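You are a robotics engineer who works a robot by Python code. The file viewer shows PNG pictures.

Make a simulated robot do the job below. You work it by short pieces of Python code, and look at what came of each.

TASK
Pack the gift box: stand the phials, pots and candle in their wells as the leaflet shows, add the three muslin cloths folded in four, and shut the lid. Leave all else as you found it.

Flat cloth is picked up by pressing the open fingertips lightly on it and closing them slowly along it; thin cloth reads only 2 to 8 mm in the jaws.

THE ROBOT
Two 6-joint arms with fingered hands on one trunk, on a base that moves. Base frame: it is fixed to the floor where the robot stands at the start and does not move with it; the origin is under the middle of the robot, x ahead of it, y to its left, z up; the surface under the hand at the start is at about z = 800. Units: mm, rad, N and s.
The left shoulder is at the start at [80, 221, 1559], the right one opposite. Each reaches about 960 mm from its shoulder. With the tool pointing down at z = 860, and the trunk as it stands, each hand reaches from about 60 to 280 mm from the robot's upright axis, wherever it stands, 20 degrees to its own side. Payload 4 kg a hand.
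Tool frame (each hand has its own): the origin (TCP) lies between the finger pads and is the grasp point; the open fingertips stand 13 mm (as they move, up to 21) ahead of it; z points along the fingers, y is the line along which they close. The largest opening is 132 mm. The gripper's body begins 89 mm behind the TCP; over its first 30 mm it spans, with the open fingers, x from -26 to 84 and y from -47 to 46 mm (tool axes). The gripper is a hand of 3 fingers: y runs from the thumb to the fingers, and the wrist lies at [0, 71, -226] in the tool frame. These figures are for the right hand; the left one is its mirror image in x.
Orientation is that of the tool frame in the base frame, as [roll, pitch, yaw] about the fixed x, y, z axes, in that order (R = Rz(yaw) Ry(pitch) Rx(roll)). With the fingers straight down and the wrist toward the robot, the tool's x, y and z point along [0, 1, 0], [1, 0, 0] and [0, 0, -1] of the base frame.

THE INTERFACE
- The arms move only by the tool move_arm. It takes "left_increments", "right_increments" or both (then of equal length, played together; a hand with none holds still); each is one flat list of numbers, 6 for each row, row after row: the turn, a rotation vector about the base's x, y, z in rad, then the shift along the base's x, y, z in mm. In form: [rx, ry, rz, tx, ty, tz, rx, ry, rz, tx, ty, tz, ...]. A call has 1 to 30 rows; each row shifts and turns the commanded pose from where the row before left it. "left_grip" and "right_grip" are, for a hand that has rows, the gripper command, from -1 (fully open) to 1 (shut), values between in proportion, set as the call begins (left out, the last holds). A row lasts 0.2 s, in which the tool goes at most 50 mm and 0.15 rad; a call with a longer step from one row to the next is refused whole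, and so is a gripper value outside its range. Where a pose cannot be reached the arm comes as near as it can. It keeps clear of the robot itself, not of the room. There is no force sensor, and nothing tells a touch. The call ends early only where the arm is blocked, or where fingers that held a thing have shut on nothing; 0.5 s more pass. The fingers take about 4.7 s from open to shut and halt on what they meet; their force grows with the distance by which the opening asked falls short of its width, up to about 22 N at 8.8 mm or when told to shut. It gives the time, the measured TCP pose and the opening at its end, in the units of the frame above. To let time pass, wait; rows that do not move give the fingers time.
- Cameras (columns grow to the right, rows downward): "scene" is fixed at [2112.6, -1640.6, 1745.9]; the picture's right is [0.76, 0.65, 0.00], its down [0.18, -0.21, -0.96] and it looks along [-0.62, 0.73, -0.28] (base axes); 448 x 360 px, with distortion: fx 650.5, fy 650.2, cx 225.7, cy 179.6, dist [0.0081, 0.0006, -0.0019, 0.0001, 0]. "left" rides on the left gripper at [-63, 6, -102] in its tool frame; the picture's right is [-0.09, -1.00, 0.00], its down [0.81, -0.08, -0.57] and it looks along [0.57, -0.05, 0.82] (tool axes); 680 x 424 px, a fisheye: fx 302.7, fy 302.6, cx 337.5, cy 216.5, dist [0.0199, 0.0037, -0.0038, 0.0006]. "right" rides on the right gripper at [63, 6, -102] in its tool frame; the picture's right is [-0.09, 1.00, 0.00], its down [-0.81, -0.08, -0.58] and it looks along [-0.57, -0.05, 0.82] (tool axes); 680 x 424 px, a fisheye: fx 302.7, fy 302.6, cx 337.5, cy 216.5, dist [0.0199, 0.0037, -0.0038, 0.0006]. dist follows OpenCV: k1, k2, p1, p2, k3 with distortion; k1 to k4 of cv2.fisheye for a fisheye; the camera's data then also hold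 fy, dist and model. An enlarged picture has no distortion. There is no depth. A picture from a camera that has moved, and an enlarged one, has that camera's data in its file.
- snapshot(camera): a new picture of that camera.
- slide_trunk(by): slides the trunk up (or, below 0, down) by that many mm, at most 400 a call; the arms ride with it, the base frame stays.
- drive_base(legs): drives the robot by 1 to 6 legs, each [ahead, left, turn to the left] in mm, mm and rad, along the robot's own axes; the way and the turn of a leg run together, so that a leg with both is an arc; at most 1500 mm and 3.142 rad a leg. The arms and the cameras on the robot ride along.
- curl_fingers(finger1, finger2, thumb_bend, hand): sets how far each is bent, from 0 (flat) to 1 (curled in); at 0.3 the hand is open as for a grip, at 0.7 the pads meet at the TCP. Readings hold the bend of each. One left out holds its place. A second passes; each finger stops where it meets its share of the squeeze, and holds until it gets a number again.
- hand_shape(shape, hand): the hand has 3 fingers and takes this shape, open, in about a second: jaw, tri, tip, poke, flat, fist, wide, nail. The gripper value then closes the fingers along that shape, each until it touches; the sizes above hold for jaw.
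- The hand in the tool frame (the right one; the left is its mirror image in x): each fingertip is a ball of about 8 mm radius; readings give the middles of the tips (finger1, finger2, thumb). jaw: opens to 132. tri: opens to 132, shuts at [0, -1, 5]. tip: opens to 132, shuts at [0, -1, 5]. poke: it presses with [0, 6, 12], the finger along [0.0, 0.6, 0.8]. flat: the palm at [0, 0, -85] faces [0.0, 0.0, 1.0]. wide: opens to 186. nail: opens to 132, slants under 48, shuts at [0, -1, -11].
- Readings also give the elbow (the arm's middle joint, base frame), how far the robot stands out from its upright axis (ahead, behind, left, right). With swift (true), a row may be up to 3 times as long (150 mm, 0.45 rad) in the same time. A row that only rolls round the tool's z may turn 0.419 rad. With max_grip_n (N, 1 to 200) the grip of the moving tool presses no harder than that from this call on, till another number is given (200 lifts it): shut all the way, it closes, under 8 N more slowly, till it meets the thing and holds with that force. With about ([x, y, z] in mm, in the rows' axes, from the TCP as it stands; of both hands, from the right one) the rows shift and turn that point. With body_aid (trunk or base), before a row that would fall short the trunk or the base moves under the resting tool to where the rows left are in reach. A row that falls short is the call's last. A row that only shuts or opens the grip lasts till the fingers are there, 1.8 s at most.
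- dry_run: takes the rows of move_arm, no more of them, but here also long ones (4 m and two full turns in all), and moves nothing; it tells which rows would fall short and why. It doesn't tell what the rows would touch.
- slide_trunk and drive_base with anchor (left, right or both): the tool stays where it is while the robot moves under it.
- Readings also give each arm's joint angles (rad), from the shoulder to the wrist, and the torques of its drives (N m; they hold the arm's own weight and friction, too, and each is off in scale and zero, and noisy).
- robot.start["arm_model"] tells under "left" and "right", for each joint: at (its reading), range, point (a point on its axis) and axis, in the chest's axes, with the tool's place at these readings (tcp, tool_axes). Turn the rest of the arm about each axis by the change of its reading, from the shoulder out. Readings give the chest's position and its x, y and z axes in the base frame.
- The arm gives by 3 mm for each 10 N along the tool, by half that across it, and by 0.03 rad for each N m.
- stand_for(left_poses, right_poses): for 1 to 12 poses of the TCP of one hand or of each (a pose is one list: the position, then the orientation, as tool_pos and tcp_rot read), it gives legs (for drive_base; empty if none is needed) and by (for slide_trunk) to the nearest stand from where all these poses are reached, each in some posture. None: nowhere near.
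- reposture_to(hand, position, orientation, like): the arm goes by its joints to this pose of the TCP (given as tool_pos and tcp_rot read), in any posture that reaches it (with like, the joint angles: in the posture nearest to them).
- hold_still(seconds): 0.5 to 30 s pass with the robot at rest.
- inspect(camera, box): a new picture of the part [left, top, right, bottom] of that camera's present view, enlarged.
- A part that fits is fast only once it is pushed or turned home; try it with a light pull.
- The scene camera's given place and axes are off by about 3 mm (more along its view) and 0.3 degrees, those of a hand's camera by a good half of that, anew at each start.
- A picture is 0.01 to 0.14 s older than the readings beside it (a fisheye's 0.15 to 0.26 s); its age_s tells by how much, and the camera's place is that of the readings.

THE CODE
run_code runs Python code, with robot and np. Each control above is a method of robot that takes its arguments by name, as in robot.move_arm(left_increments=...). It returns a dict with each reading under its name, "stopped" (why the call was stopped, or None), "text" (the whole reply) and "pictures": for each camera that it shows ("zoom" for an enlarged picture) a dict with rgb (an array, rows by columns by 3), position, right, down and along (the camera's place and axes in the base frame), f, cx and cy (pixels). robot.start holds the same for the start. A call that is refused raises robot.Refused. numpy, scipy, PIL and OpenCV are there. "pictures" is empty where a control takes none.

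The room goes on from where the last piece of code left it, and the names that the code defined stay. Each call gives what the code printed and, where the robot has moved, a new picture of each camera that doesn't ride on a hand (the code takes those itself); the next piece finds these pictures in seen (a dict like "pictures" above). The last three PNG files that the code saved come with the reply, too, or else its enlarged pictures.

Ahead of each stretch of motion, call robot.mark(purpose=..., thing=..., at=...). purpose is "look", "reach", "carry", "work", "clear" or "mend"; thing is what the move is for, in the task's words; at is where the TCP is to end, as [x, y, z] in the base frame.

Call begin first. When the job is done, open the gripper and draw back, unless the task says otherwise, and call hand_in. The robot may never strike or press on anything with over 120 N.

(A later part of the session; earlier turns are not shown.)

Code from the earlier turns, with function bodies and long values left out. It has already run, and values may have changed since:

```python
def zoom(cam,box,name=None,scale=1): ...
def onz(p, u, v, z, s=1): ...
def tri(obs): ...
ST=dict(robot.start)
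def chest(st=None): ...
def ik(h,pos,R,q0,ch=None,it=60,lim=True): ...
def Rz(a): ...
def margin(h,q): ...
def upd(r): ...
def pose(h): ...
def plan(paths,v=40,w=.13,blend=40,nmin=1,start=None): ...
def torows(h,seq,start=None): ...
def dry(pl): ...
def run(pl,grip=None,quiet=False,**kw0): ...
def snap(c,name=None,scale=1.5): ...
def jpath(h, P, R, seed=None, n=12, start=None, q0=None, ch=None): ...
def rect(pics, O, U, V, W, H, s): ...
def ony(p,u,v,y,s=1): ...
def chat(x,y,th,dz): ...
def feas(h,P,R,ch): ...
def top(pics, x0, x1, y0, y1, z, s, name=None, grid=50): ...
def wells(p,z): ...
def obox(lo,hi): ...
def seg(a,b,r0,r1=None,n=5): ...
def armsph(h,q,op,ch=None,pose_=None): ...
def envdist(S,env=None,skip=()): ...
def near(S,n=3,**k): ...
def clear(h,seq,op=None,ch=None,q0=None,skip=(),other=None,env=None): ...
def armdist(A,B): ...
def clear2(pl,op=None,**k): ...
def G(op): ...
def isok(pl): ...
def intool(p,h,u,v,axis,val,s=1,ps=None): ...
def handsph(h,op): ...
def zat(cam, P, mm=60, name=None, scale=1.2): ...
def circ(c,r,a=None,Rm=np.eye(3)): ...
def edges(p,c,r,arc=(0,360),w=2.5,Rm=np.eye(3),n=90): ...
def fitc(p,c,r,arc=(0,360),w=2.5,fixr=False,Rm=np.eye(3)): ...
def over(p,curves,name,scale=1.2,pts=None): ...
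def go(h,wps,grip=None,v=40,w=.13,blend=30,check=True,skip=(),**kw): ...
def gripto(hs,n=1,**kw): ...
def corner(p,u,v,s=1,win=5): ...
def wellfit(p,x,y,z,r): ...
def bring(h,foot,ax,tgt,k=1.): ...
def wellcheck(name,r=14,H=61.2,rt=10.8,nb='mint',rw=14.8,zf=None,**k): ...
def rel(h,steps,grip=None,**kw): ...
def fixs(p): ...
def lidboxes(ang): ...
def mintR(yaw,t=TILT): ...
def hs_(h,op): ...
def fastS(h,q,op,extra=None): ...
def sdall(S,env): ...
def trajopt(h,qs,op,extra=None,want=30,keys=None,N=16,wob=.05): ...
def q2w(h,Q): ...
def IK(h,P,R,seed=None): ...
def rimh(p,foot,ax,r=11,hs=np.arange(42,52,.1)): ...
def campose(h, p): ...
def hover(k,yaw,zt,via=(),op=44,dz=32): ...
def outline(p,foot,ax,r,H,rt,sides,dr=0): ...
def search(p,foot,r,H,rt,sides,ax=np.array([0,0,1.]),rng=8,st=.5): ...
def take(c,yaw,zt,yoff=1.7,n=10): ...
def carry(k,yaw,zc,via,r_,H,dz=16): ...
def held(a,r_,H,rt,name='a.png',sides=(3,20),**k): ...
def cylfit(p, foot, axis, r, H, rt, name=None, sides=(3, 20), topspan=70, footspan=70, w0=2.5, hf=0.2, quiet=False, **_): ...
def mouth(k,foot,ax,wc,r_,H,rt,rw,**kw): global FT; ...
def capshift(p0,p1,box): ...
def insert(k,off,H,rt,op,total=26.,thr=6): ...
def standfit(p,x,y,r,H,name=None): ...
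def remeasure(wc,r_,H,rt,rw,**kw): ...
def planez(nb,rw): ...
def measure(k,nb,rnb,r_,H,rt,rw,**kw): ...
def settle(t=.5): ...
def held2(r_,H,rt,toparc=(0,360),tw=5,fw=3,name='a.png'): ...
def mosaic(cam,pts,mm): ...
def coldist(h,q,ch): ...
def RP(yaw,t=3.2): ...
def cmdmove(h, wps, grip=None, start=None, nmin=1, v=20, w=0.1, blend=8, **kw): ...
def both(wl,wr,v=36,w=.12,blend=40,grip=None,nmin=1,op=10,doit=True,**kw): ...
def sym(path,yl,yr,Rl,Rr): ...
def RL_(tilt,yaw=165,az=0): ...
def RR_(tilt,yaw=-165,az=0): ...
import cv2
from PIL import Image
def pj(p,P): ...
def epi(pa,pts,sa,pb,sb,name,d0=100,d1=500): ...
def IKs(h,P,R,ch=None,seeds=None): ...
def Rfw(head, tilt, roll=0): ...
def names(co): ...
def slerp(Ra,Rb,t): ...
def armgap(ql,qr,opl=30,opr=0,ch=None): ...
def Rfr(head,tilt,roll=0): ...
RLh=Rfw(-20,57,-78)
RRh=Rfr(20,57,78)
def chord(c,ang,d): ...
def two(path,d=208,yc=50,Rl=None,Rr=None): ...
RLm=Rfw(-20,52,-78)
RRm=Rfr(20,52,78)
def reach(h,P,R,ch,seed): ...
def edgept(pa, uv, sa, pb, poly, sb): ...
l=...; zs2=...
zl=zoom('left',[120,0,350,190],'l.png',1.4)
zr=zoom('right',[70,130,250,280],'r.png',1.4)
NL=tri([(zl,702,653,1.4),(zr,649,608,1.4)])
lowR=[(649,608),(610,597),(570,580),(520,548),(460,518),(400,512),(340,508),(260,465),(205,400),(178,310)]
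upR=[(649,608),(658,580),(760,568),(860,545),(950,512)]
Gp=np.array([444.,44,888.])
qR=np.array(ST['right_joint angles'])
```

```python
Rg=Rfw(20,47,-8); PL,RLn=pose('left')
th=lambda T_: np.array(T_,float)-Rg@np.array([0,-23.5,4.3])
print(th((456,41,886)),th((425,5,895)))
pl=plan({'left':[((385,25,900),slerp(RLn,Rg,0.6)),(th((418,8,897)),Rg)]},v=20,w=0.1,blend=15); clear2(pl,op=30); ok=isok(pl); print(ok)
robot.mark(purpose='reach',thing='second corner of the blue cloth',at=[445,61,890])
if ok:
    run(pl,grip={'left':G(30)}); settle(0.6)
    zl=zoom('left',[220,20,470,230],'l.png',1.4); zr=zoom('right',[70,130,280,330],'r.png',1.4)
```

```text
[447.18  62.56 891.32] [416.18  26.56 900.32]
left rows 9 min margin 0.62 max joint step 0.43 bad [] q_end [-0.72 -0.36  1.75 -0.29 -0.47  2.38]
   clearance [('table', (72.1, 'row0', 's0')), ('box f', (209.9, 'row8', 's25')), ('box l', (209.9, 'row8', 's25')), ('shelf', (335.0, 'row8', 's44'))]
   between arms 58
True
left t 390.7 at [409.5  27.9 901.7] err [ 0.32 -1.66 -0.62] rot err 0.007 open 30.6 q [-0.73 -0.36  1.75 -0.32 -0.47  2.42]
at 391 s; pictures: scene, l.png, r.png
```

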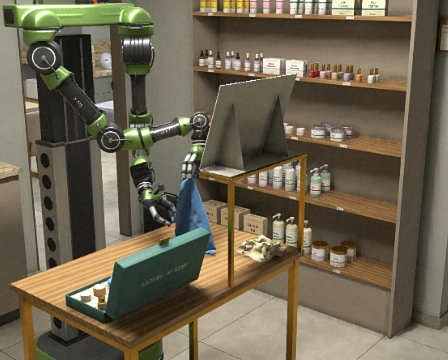

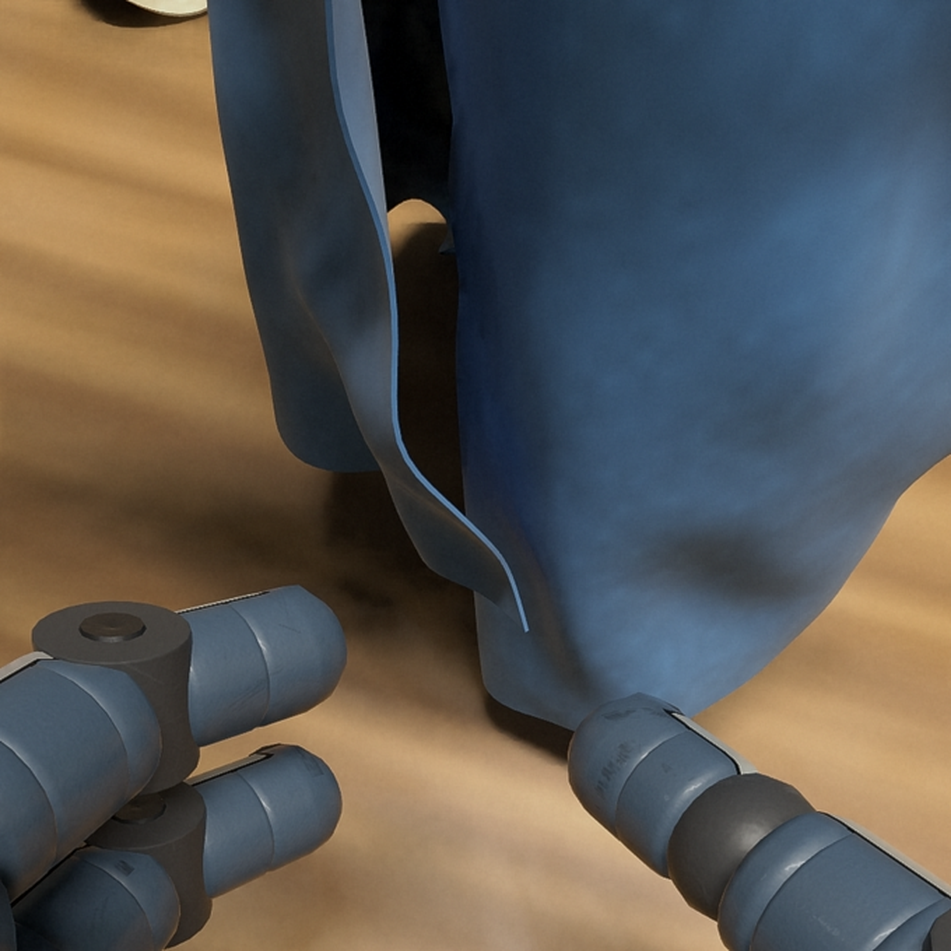

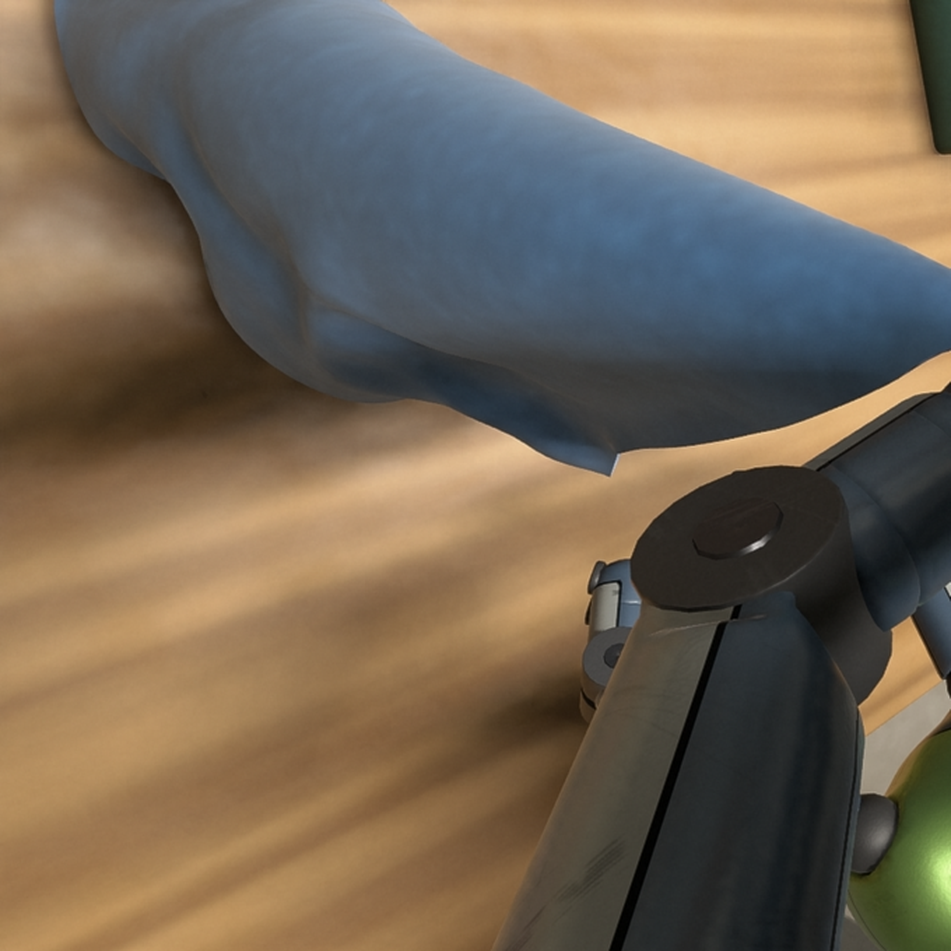

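```python
print('tip',tri([(l,411,159,1.5),(zl,527,631,1.4)]))
upL=[(527,631),(515,585),(500,558),(450,510),(412,470),(397,435),(393,330),(385,240),(355,160),(338,90)]
for uv in [(400,145),(385,128),(360,112),(332,95),(318,65),(298,30)]: print('up',uv,edgept(l,uv,1.5,zl,upL,1.4))
lowL=[(527,631),(500,602),(470,588),(440,578),(420,555),(400,510),(380,470),(330,472),(290,455)]
for uv in [(385,162),(365,170),(345,165),(328,158)]: print('low',uv,edgept(l,uv,1.5,zl,lowL,1.4))
print(tri([(zl,397,440,1.4),(zr,611,475,1.4)]),tri([(zl,527,631,1.4),(zr,611,475,1.4)]))
Image.fromarray(cv2.resize(l['rgb'][0:170,150:350],None,fx=4.5,fy=4.5,interpolation=cv2.INTER_CUBIC)).save('a.png')
```

```text
tip (array([445.68,  24.98, 869.09]), [1.2, 1.2])
up (400, 145) (array([444.41,  26.78, 878.77]), [0.0, 0.0], array([522.86, 615.14]))
up (385, 128) (array([446.59,  30.32, 887.5 ]), [0.0, 0.0], array([507.24, 571.03]))
up (360, 112) (array([446.24,  37.21, 898.79]), [0.0, 0.0], array([462.07, 521.59]))
up (332, 95) (array([446.02,  44.18, 909.89]), [0.0, 0.0], array([409.41, 463.97]))
up (318, 65) (array([446.53,  45.15, 922.37]), [0.0, 0.0], array([395.48, 395.17]))
up (298, 30) (array([453.66,  47.47, 933.07]), [0.1, 0.1], array([387.48, 267.93]))
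low (385, 162) (array([451.7 ,  33.5 , 865.94]), [0.0, 0.0], array([494.83, 599.59]))
low (365, 170) (array([453.67,  42.21, 863.9 ]), [0.0, 0.0], array([451.38, 581.79]))
low (345, 165) (array([455.53,  49.01, 868.96]), [0.0, 0.0], array([417.24, 548.79]))
low (328, 158) (array([461.79,  54.65, 870.53]), [0.0, 0.0], array([397.24, 504.48]))
(array([447.77,  47.29, 910.7 ]), [0.9, 0.9]) (array([439.63,  30.44, 876.47]), [5.9, 5.9])
at 391 s; pictures: a.png
```

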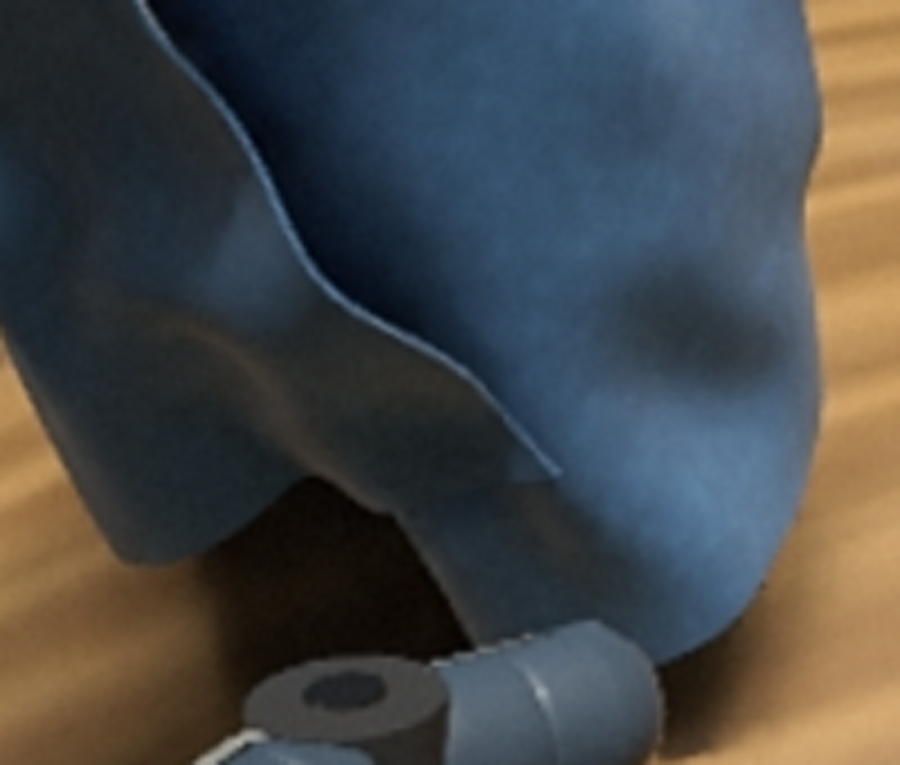

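```python
pl=plan({'left':[(th((446,12,901)),Rg),(th((458,29,898)),Rg),(th((460,40,888)),Rg)]},v=9,blend=6); clear2(pl,op=30); ok=isok(pl); print(ok)
if ok:
    run(pl); settle(0.6)
    zl2=zoom('left',[220,60,470,270],'l.png',1.4); zr2=zoom('right',[70,130,280,330],'r.png',1.2)
```

```text
left rows 9 min margin 0.64 max joint step 0.07 bad [] q_end [-0.51 -0.31  1.69  0.09 -0.44  1.92]
   clearance [('table', (75.6, 'row8', 's0')), ('box f', (200.8, 'row3', 's25')), ('box l', (200.8, 'row3', 's25')), ('shelf', (298.1, 'row6', 's44'))]
   between arms 55
True
left t 393.4 at [451.3  61.  893. ] err [ 0.12 -0.56 -0.32] rot err 0.008 open 30.6 q [-0.52 -0.32  1.7   0.07 -0.44  1.95]
at 394 s; pictures: scene, l.png, r.png
```

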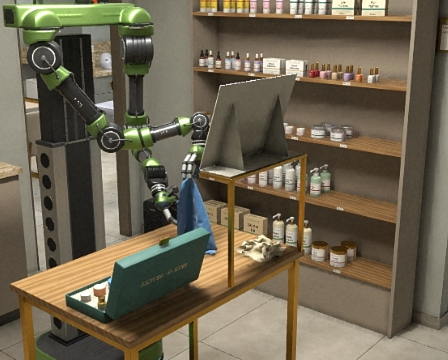

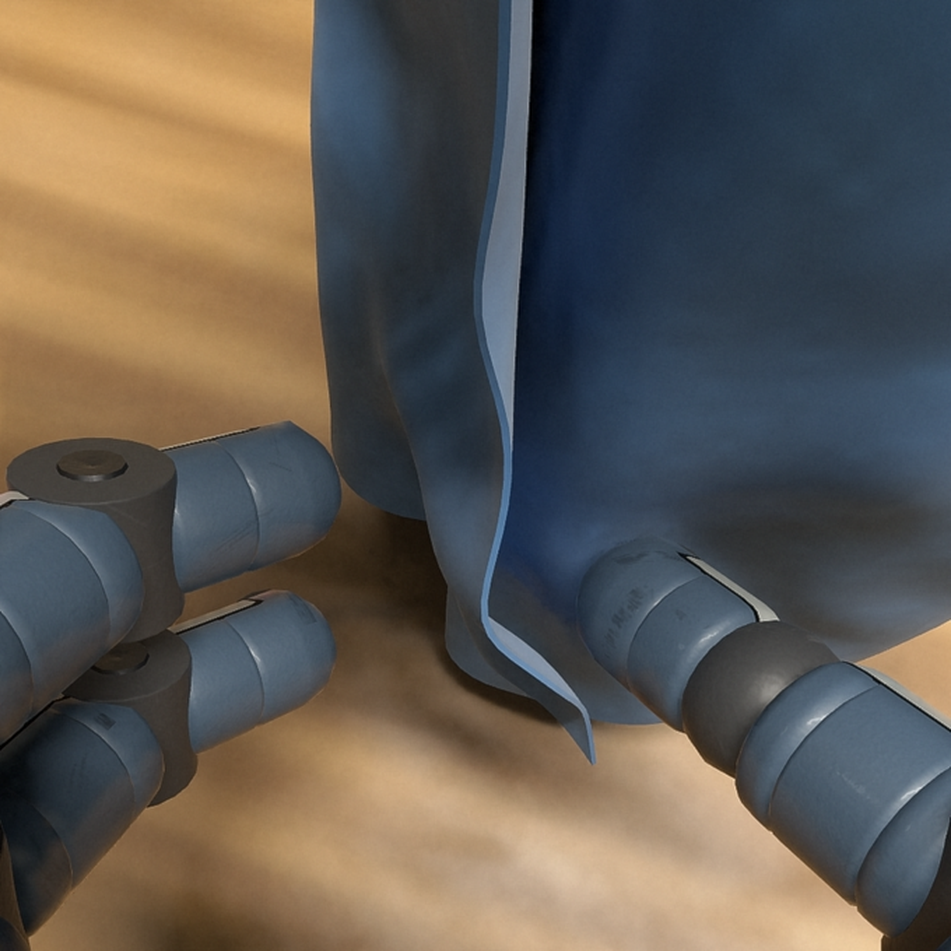

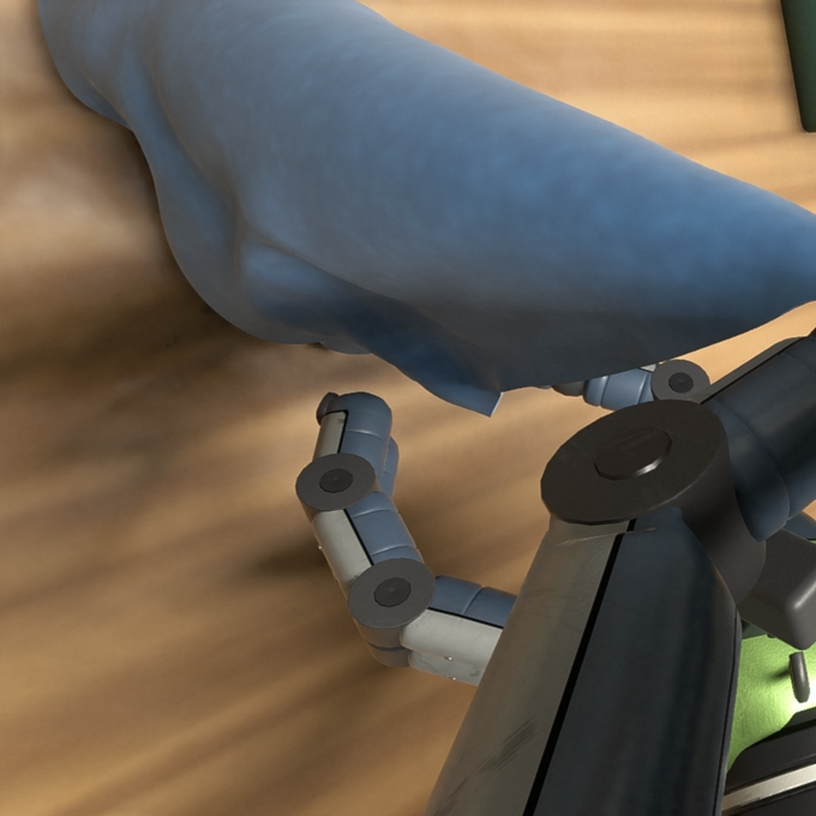

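```python
PL,RLn=pose('left')
pl=plan({'left':[(PL+[1.5,-7,-4],Rg)]},v=2,nmin=5); run(pl,grip={'left':1.0})
gripto({'left':1.0},1); settle(0.5)
zl2=zoom('left',[220,60,470,270],'l.png',1.2)
```

```text
left t 396.1 at [452.6  54.5 889.1] err [-0.3  0.4  0.1] rot err 0.004 open 0.0 q [-0.54 -0.31  1.67  0.04 -0.42  1.98]
left t 396.9 opening 0.0 tips [[-12.2, 4.7, 5.2], [11.9, 3.3, 6.1], [0.8, -5.1, 4.1]] at [452.7, 54.5, 889.2] None
at 398 s; pictures: scene, l.png
```

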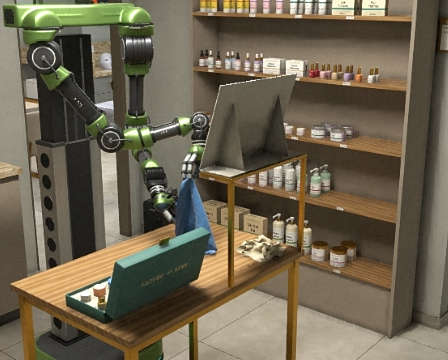

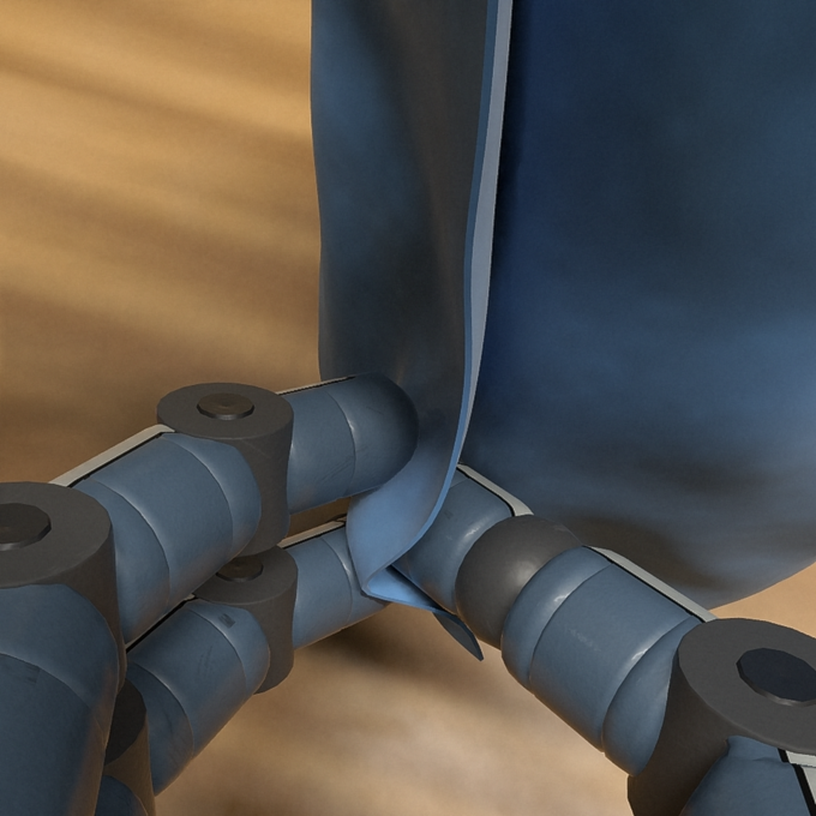

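```python
PL,RLn=pose('left'); PR,RRn=pose('right')
wl=[((455,90,905),slerp(RLn,RLh,0.25)),((440,133,990),slerp(RLn,RLh,0.65)),((395,153,1085),RLh),((325,155,1072),RLh)]
wr=[((492,-12,1072),Rz(-35)@RRh),((465,-45,1085),RRh),((395,-53,1092),RRh),((325,-55,1072),RRh)]
pl=plan({'left':wl,'right':wr},v=28,w=0.125,blend=30); clear2(pl,op=5); ok=isok(pl); print(ok)
print([round(float(np.linalg.norm(np.array(a[0])-np.array(b[0])))) for a,b in zip(pl['left'],pl['right'])])
```

```text
left rows 22 min margin 0.07 max joint step 0.14 bad [] q_end [ 0.21 -0.7   2.49  0.27 -1.6  -0.38]
   clearance [('table', (71.2, 'row0', 's0')), ('box f', (209.6, 'row0', 's25')), ('box l', (209.6, 'row0', 's25')), ('shelf', (290.6, 'row14', 's15'))]
right rows 22 min margin 0.15 max joint step 0.15 bad [] q_end [-0.78 -0.53  2.41 -0.   -1.55  0.57]
   clearance [('leaflet', (169.0, 'row0', 's44')), ('shelf', (169.6, 'row0', 's44')), ('table', (246.9, 'row21', 's25')), ('box f', (275.2, 'row11', 's20'))]
   between arms 17
True
[199, 196, 195, 194, 194, 194, 194, 194, 194, 194, 194, 196, 197, 199, 199, 199, 200, 202, 205, 208, 209, 210]
at 398 s; pictures: scene
```

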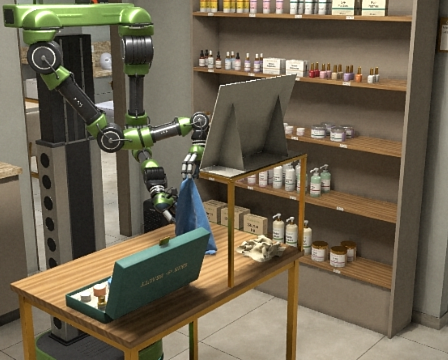

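```python
robot.mark(purpose='work',thing='blue muslin cloth',at=[320,-55,1072])
rr=robot.slide_trunk(by=43); upd(rr)
PL,RLn=pose('left'); PR,RRn=pose('right')
wl=[((455,85,930),slerp(RLn,RLh,0.2)),((442,125,975),slerp(RLn,RLh,0.55)),((395,153,1085),RLh),((320,155,1072),RLh)]
wr=[((492,-15,1098),Rz(-30)@RRh),((465,-45,1085),Rz(5)@RRh),((395,-53,1092),RRh),((320,-55,1072),RRh)]
pl=plan({'left':wl,'right':wr},v=28,w=0.125,blend=25); clear2(pl,op=5); ok=isok(pl); print(ok)
print([round(float(np.linalg.norm(np.array(a[0])-np.array(b[0])))) for a,b in zip(pl['left'],pl['right'])])
```

```text
left rows 24 min margin 0.19 max joint step 0.16 bad [] q_end [ 0.21 -0.72  2.37  0.28 -1.47 -0.42]
   clearance [('table', (112.5, 'row0', 's0')), ('box f', (227.0, 'row0', 's25')), ('box l', (227.0, 'row0', 's25')), ('shelf', (285.1, 'row0', 's44'))]
right rows 24 min margin 0.19 max joint step 0.17 bad [] q_end [-0.8  -0.56  2.3  -0.01 -1.41  0.59]
   clearance [('shelf', (172.1, 'row0', 's44')), ('leaflet', (172.2, 'row0', 's44')), ('table', (246.9, 'row23', 's25')), ('box f', (277.8, 'row13', 's21'))]
   between arms 14
True
[199, 197, 195, 194, 194, 194, 194, 195, 195, 195, 196, 197, 198, 199, 199, 198, 197, 198, 200, 202, 206, 208, 209, 210]
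at 400 s; pictures: scene
```

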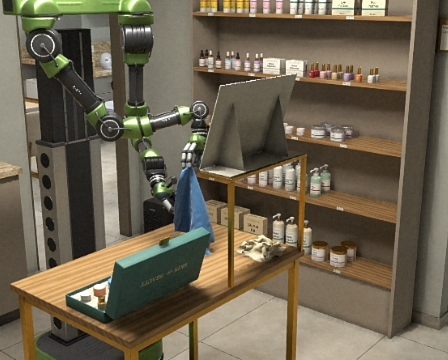

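```python
def gaps(pl,opl=5,opr=5):
    ql=np.array(ST['left_joint angles']); qr=np.array(ST['right_joint angles']); out=[]
    n=max(len(v) for v in pl.values())
    for i in range(n):
        if 'left' in pl: ql=ik('left',np.array(pl['left'][i][0]),pl['left'][i][1],ql)[0]
        if 'right' in pl: qr=ik('right',np.array(pl['right'][i][0]),pl['right'][i][1],qr)[0]
        a=armsph('left',ql,opl); b=armsph('right',qr,opr)
        d=np.linalg.norm(a[:,None,:3]-b[None,:,:3],axis=2)-a[:,None,3]-b[None,:,3]
        k=np.unravel_index(d.argmin(),d.shape); out.append((round(d.min()),int(k[0]),int(k[1]),np.round(a[k[0],:3]).tolist()))
    return out
for g in gaps(pl)[:14]: print(g)
```

```text
(58, 44, 22, [415.0, 37.0, 1063.0])
(50, 45, 25, [412.0, 56.0, 1063.0])
(40, 45, 25, [411.0, 58.0, 1062.0])
(30, 44, 25, [412.0, 42.0, 1060.0])
(22, 44, 25, [411.0, 44.0, 1059.0])
(16, 44, 25, [410.0, 46.0, 1058.0])
(14, 44, 25, [408.0, 48.0, 1058.0])
(16, 44, 25, [407.0, 51.0, 1059.0])
(21, 46, 25, [406.0, 37.0, 1054.0])
(32, 46, 25, [399.0, 41.0, 1055.0])
(46, 46, 25, [391.0, 46.0, 1057.0])
(57, 44, 46, [384.0, 66.0, 1071.0])
(65, 44, 46, [375.0, 73.0, 1079.0])
(78, 44, 46, [365.0, 80.0, 1088.0])
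at 400 s; pictures: none, as the robot has not moved
```

```python
wl=[((425,85,935),Rfw(3,56,-25)),((415,125,985),Rfw(-12,58,-55)),((385,153,1080),RLh),((320,155,1072),RLh)]
wr=[((492,-5,1102),Rz(-40)@RRh),((470,-40,1090),RRh),((398,-53,1092),RRh),((320,-55,1072),RRh)]
pl=plan({'left':wl,'right':wr},v=28,w=0.125,blend=25); clear2(pl,op=5); ok=isok(pl); print(ok)
print([round(float(np.linalg.norm(np.array(a[0])-np.array(b[0])))) for a,b in zip(pl['left'],pl['right'])])
g=min(a[0] for a in gaps(pl)); print(g)
if ok and g>30:
    run(pl); settle(0.8)
    zs=zoom('scene',[110,140,210,250],'s.png',2); zs2=fixs(zs); l=snap('left','l.png'); r=snap('right','r.png')
```

```text
left rows 21 min margin 0.19 max joint step 0.20 bad [] q_end [ 0.21 -0.72  2.37  0.28 -1.47 -0.42]
   clearance [('table', (112.8, 'row0', 's0')), ('box f', (228.4, 'row0', 's25')), ('box l', (228.4, 'row0', 's25')), ('shelf', (288.0, 'row0', 's44'))]
right rows 21 min margin 0.19 max joint step 0.17 bad [] q_end [-0.8  -0.56  2.3  -0.01 -1.41  0.59]
   clearance [('shelf', (172.0, 'row0', 's44')), ('leaflet', (172.1, 'row0', 's44')), ('table', (246.9, 'row20', 's25')), ('box f', (282.6, 'row13', 's20'))]
   between arms 42
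True
[199, 197, 196, 195, 196, 196, 197, 197, 197, 196, 196, 198, 199, 199, 198, 198, 202, 206, 208, 209, 210]
42
left t 405.8 at [ 319.5  154.6 1072.9] err [-0.5 -0.4  0.9] rot err 0.007 open 0.0 q [ 0.23 -0.73  2.38  0.28 -1.45 -0.44]
right t 405.8 at [ 319.9  -54.6 1072. ] err [-0.1  0.4  0. ] rot err 0.004 open 0.0 q [-0.82 -0.56  2.31 -0.02 -1.41  0.62]
at 408 s; pictures: scene, s.png, l.png, r.png
```

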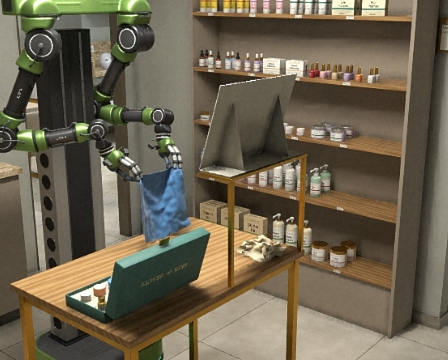

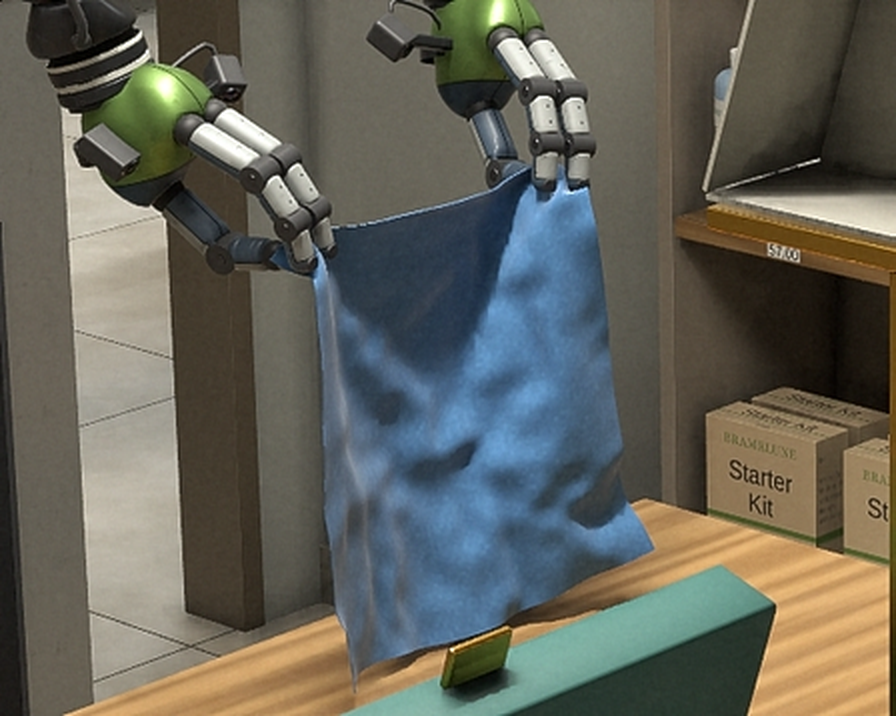

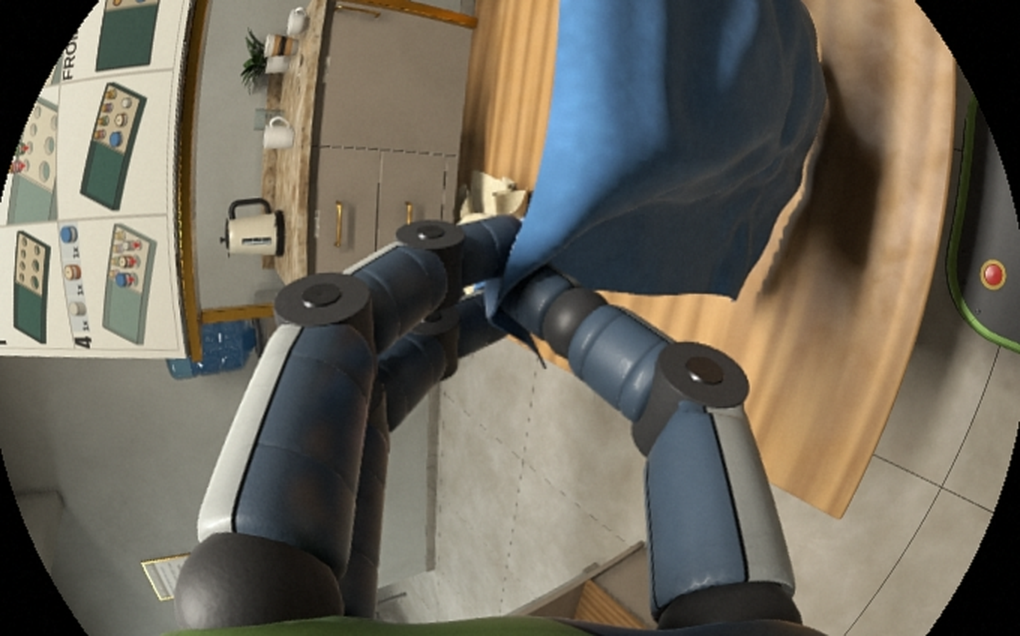

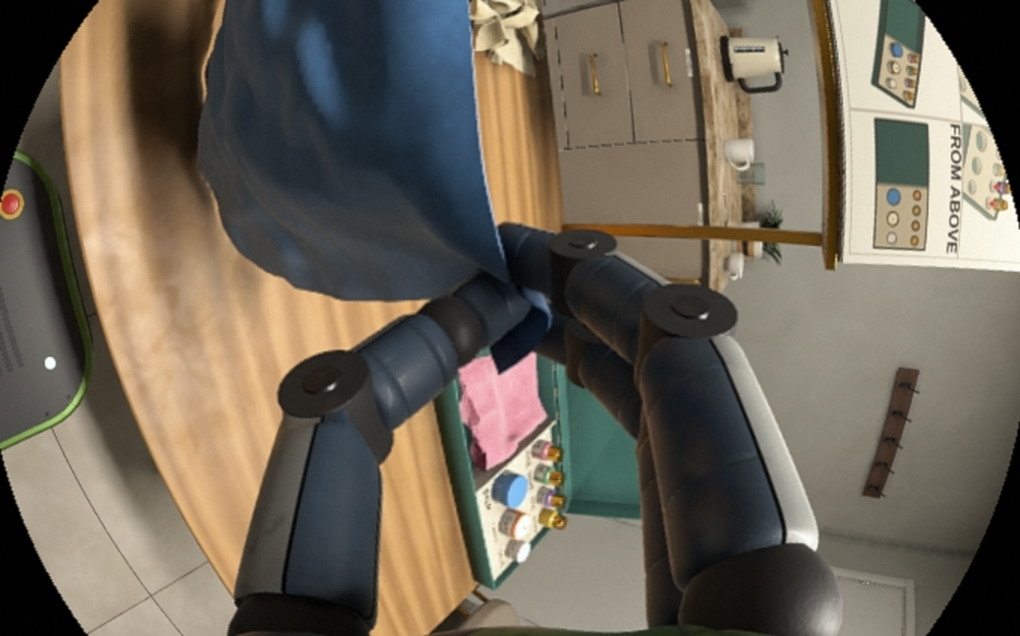

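```python
zs=zoom('scene',[135,190,200,252],'s.png',2.2); zs2=fixs(zs)
zr=zoom('right',[120,40,340,220],'r.png',1.3); zl=zoom('left',[380,0,580,220],'l.png',1.3)
```

```text
at 408 s; pictures: s.png, r.png, l.png
```

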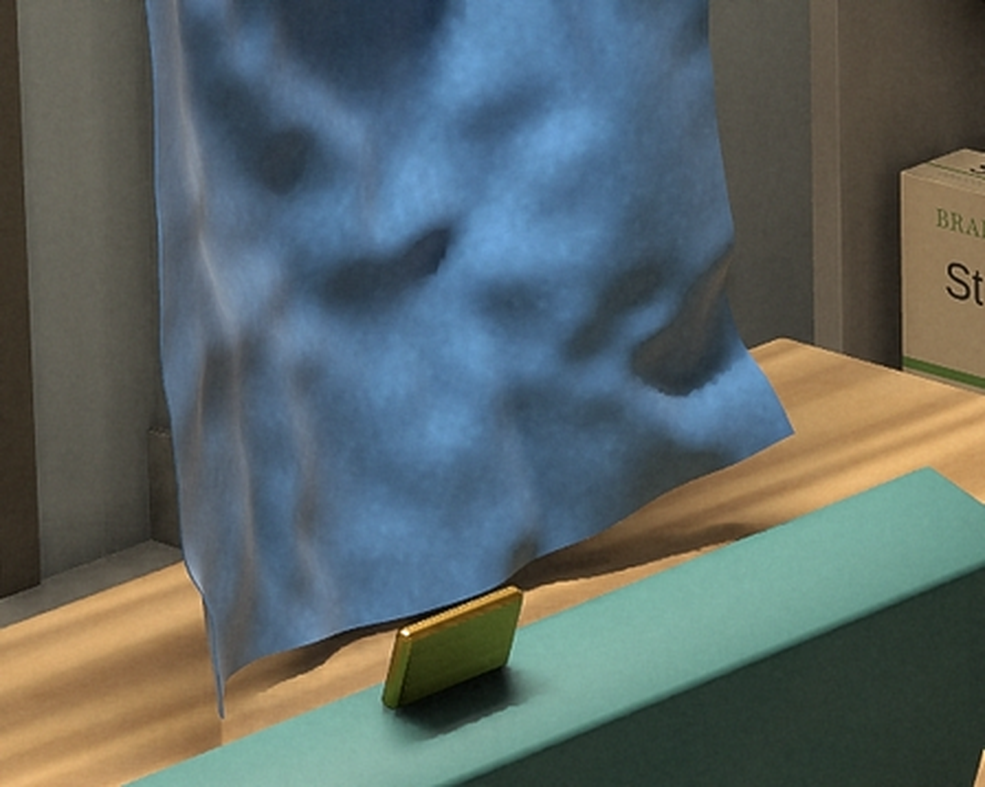

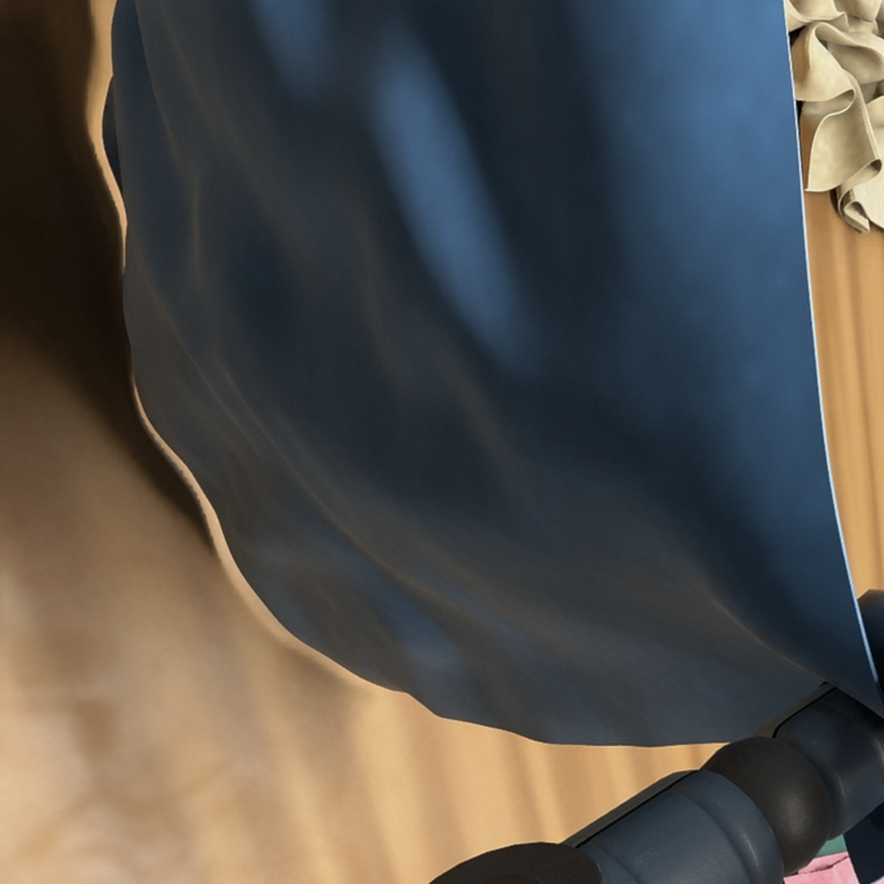

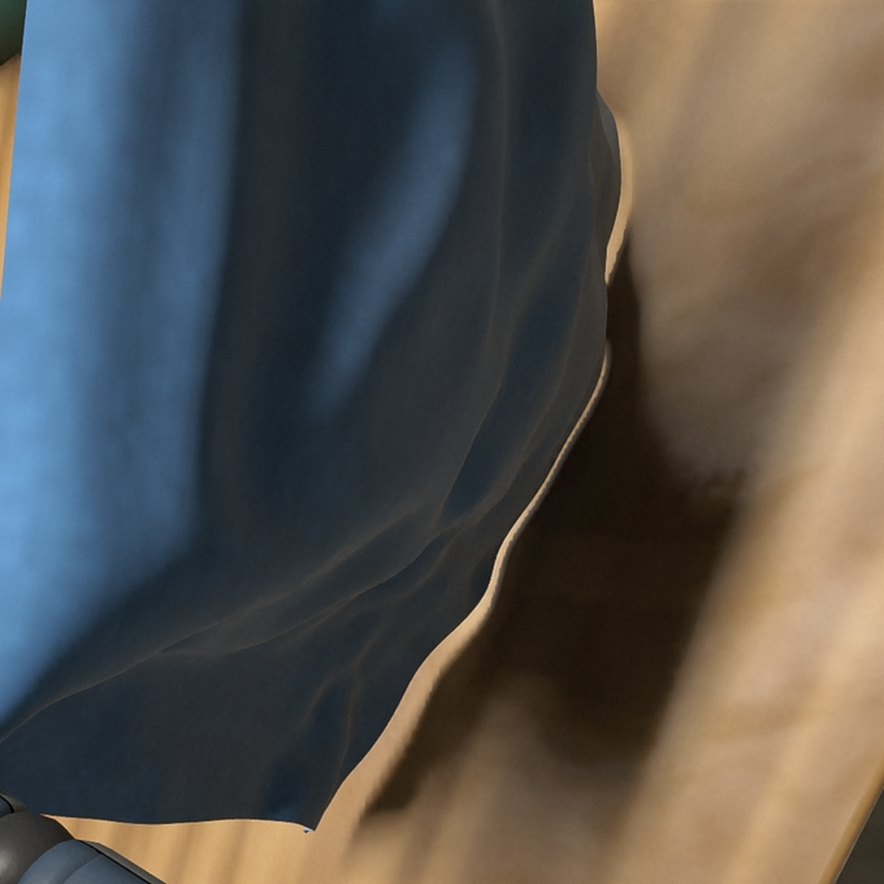

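```python
print('FL',tri([(zl,307,830,1.3),(zs2,794,432,2.2)]))
sil=[(122,300),(133,385),(160,440),(205,495),(230,565),(290,632),(350,670),(403,692),(440,717),(540,742),(650,746)]
print('FR',edgept(zs2,(222,717),2.2,zr,sil,1.3))
for uv in [(250,657),(350,628),(480,592),(600,533)]: print(uv,edgept(zs2,uv,2.2,zr,[(130,0),(105,120),(122,200)]+sil,1.3))
for uv in [(186,565),(165,400)]: print('side',uv,edgept(zs2,uv,2.2,zr,sil,1.3))
```

```text
FL (array([364.4 , 187.07, 832.32]), [1.9, 1.9])
FR (array([378.75, -75.68, 818.05]), [0.0, 0.0], array([419.59, 703.21]))
(250, 657) (array([338.68, -27.08, 812.62]), [0.1, 0.1], array([246.55, 583.48]))
(350, 628) (array([330.16,  22.96, 805.19]), [0.0, 0.0], array([148.83, 417.24]))
(480, 592) (array([338.61,  71.59, 805.13]), [0.0, 0.0], array([122.  , 234.48]))
(600, 533) (array([349.1 , 115.02, 815.09]), [0.2, 0.2], array([119.66,  49.66]))
side (186, 565) (array([363.19, -73.86, 862.35]), [0.0, 0.0], array([438.72, 716.14]))
side (165, 400) (array([318.62, -39.99, 895.31]), [0.0, 0.0], array([298.28, 637.24]))
at 408 s; pictures: none, as the robot has not moved
```

```python
pth=[(395,1055),(460,1025),(512,987),(556,945)]
wl=[((x_,156,z_-3),R) for (x_,z_),R in zip(pth,(RLh,RLh,RLm,RLm))]
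wr=[((x_,-56,z_+3),R) for (x_,z_),R in zip(pth,(RRh,RRh,RRm,RRm))]
robot.mark(purpose='work',thing='blue muslin cloth',at=[556,-56,948])
pl=plan({'left':wl,'right':wr},v=20,blend=40); clear2(pl,op=5); ok=isok(pl); print(ok)
if ok:
    run(pl); settle(0.6)
    l=snap('left','l.png'); r=snap('right','r.png'); zs=zoom('scene',[130,160,240,270],'s.png',2)
```

```text
left rows 15 min margin 0.21 max joint step 0.09 bad [] q_end [ 0.06 -0.    1.51  0.22 -1.36 -0.29]
   clearance [('table', (122.1, 'row14', 's25')), ('shelf', (209.2, 'row14', 's5')), ('leaflet', (220.3, 'row13', 's5')), ('post2', (271.6, 'row14', 's0'))]
right rows 15 min margin 0.28 max joint step 0.09 bad [] q_end [-0.34  0.06  1.46  0.14 -1.3   0.11]
   clearance [('table', (128.1, 'row14', 's25')), ('box f', (146.3, 'row14', 's25')), ('box l', (146.3, 'row14', 's25')), ('lid l', (199.8, 'row14', 's10'))]
   between arms 98
True
left t 412.4 at [557.7 156.8 941.5] err [ 1.7  0.8 -0.5] rot err 0.004 open 0.0 q [ 0.06 -0.02  1.53  0.21 -1.37 -0.29]
right t 412.4 at [557.1 -55.8 947.5] err [ 1.1  0.2 -0.5] rot err 0.004 open 0.0 q [-0.34  0.04  1.48  0.14 -1.31  0.12]
at 413 s; pictures: scene, l.png, r.png, s.png
```

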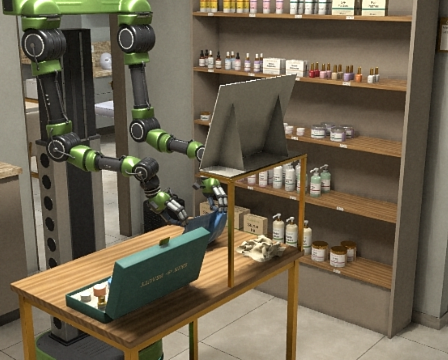

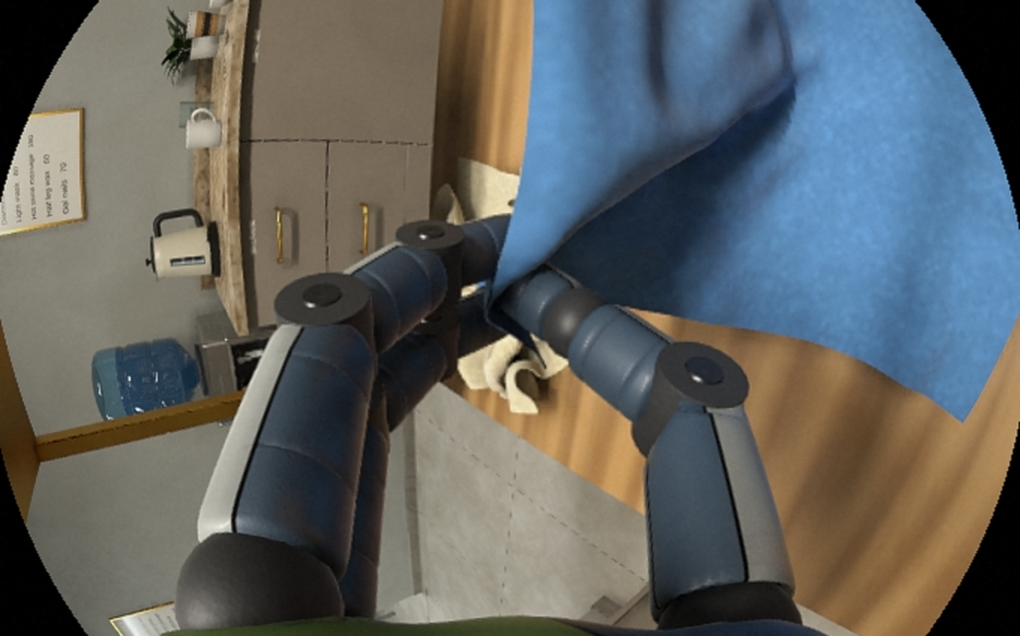

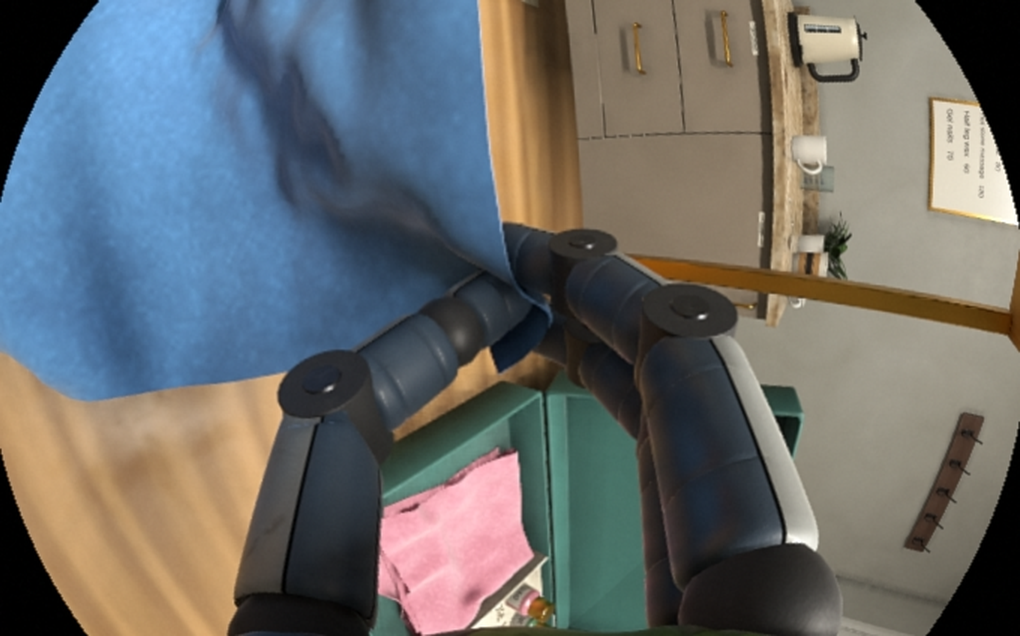

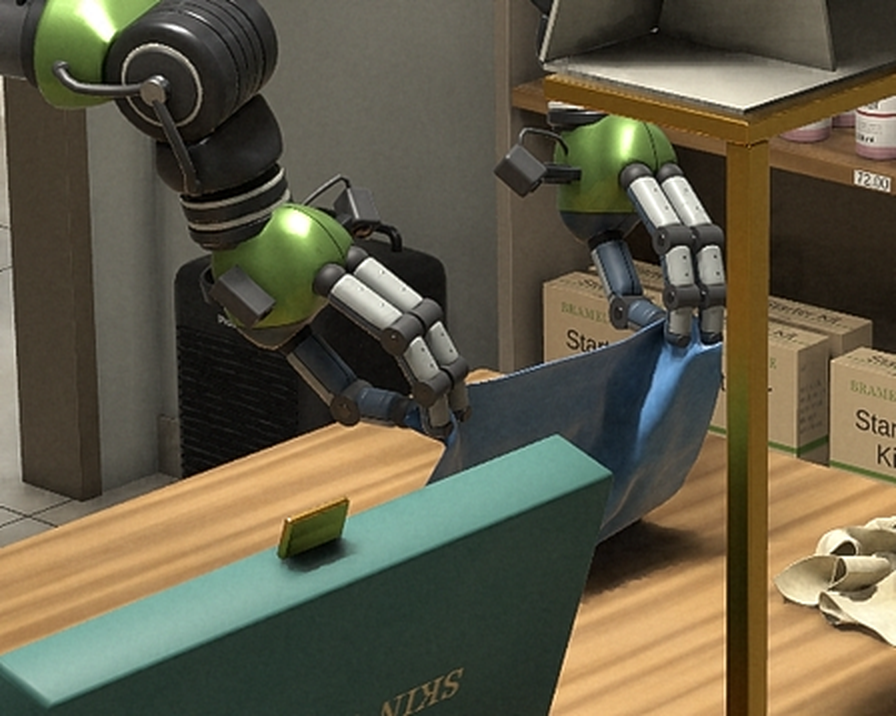

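```python
zr=zoom('right',[0,170,130,300],'r.png',1.2)
print(onz(l,963,422,802,1.5),[np.round(onz(r,u,v,804,1.5)) for u,v in [(2,350),(45,385),(80,400),(170,388),(270,375)]])
top([r],340,620,-130,120,802,3,'b.png',50)
```

```text
[419.14 189.05 802.  ] [array([409., -51., 804.]), array([423., -71., 804.]), array([437., -83., 804.]), array([480., -94., 804.]), array([ 532., -106.,  804.])]
at 413 s; pictures: r.png, b.png
```

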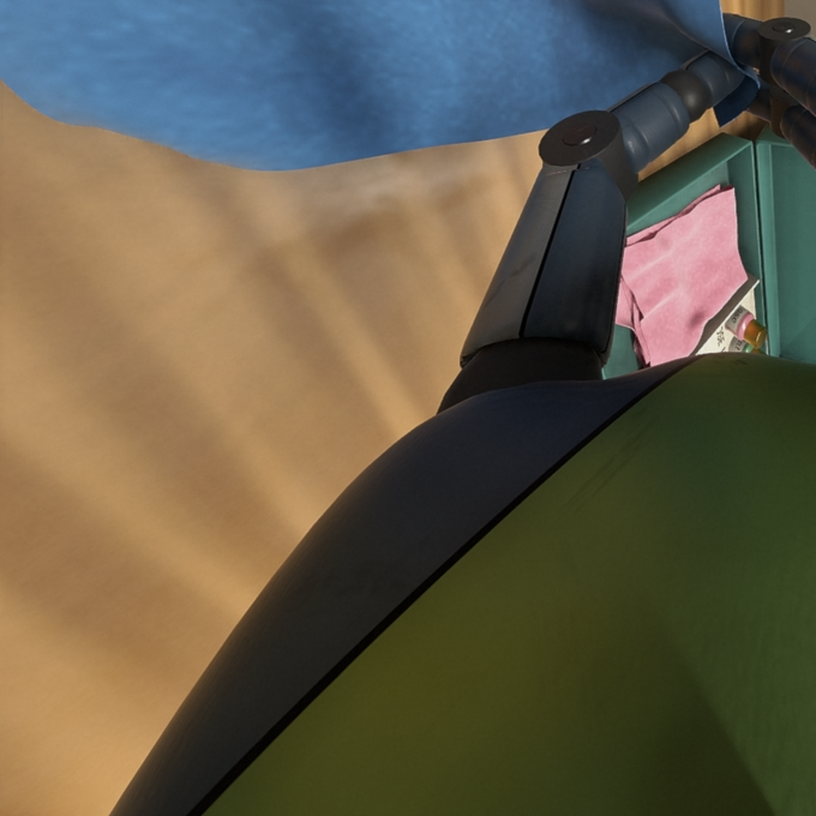

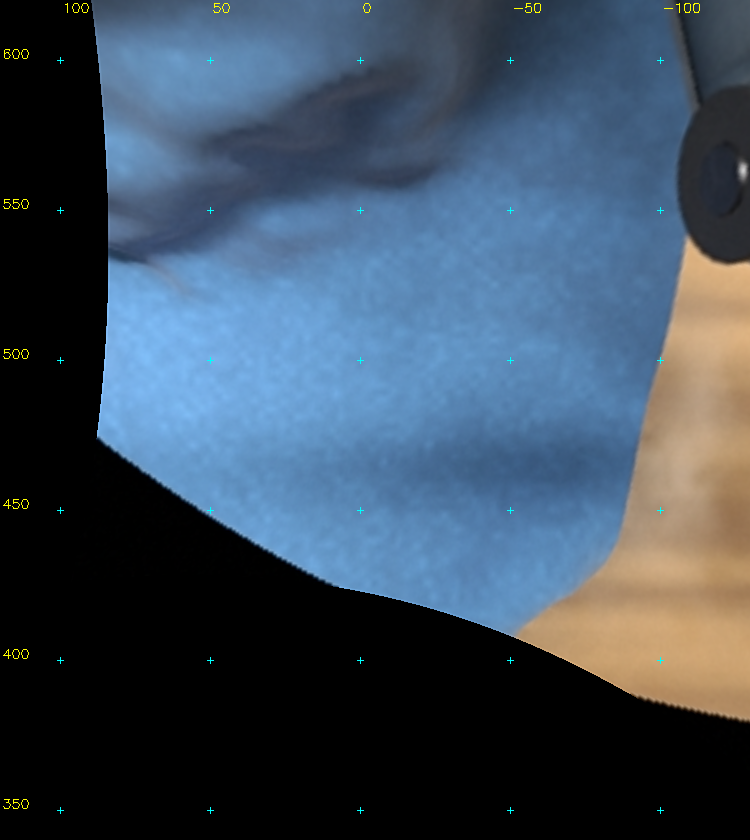

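```python
pth=[(500,1010),(430,1075),(340,1100)]
wl=[((x_,156,z_),R) for (x_,z_),R in zip(pth,(RLm,RLh,RLh))]
wr=[((x_,-56,z_),R) for (x_,z_),R in zip(pth,(RRm,RRh,RRh))]
robot.mark(purpose='mend',thing='blue muslin cloth (corner tucked under)',at=[340,-56,1100])
pl=plan({'left':wl,'right':wr},v=28,blend=40); clear2(pl,op=5); ok=isok(pl); print(ok)
if ok:
    run(pl); settle(0.8)
    zs=zoom('scene',[135,180,205,252],'s.png',2.2); zs2=fixs(zs); r=snap('right','r.png')
```

```text
left rows 11 min margin 0.14 max joint step 0.12 bad [] q_end [ 0.2  -0.66  2.43  0.27 -1.58 -0.38]
   clearance [('table', (132.3, 'row0', 's25')), ('shelf', (207.3, 'row0', 's5')), ('leaflet', (216.8, 'row1', 's5')), ('post2', (278.2, 'row0', 's0'))]
right rows 11 min margin 0.21 max joint step 0.11 bad [] q_end [-0.73 -0.51  2.36  0.01 -1.51  0.52]
   clearance [('table', (137.7, 'row0', 's25')), ('box f', (153.9, 'row0', 's25')), ('box l', (153.9, 'row0', 's25')), ('shelf', (204.1, 'row0', 's15'))]
   between arms 98
True
left t 416.0 at [ 339.4  155.4 1100.7] err [-0.6 -0.6  0.7] rot err 0.004 open 0.0 q [ 0.19 -0.66  2.44  0.27 -1.58 -0.37]
right t 416.0 at [ 339.3  -56.4 1100.7] err [-0.7 -0.4  0.7] rot err 0.004 open 0.0 q [-0.74 -0.52  2.36  0.01 -1.52  0.53]
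at 418 s; pictures: scene, s.png, r.png
```

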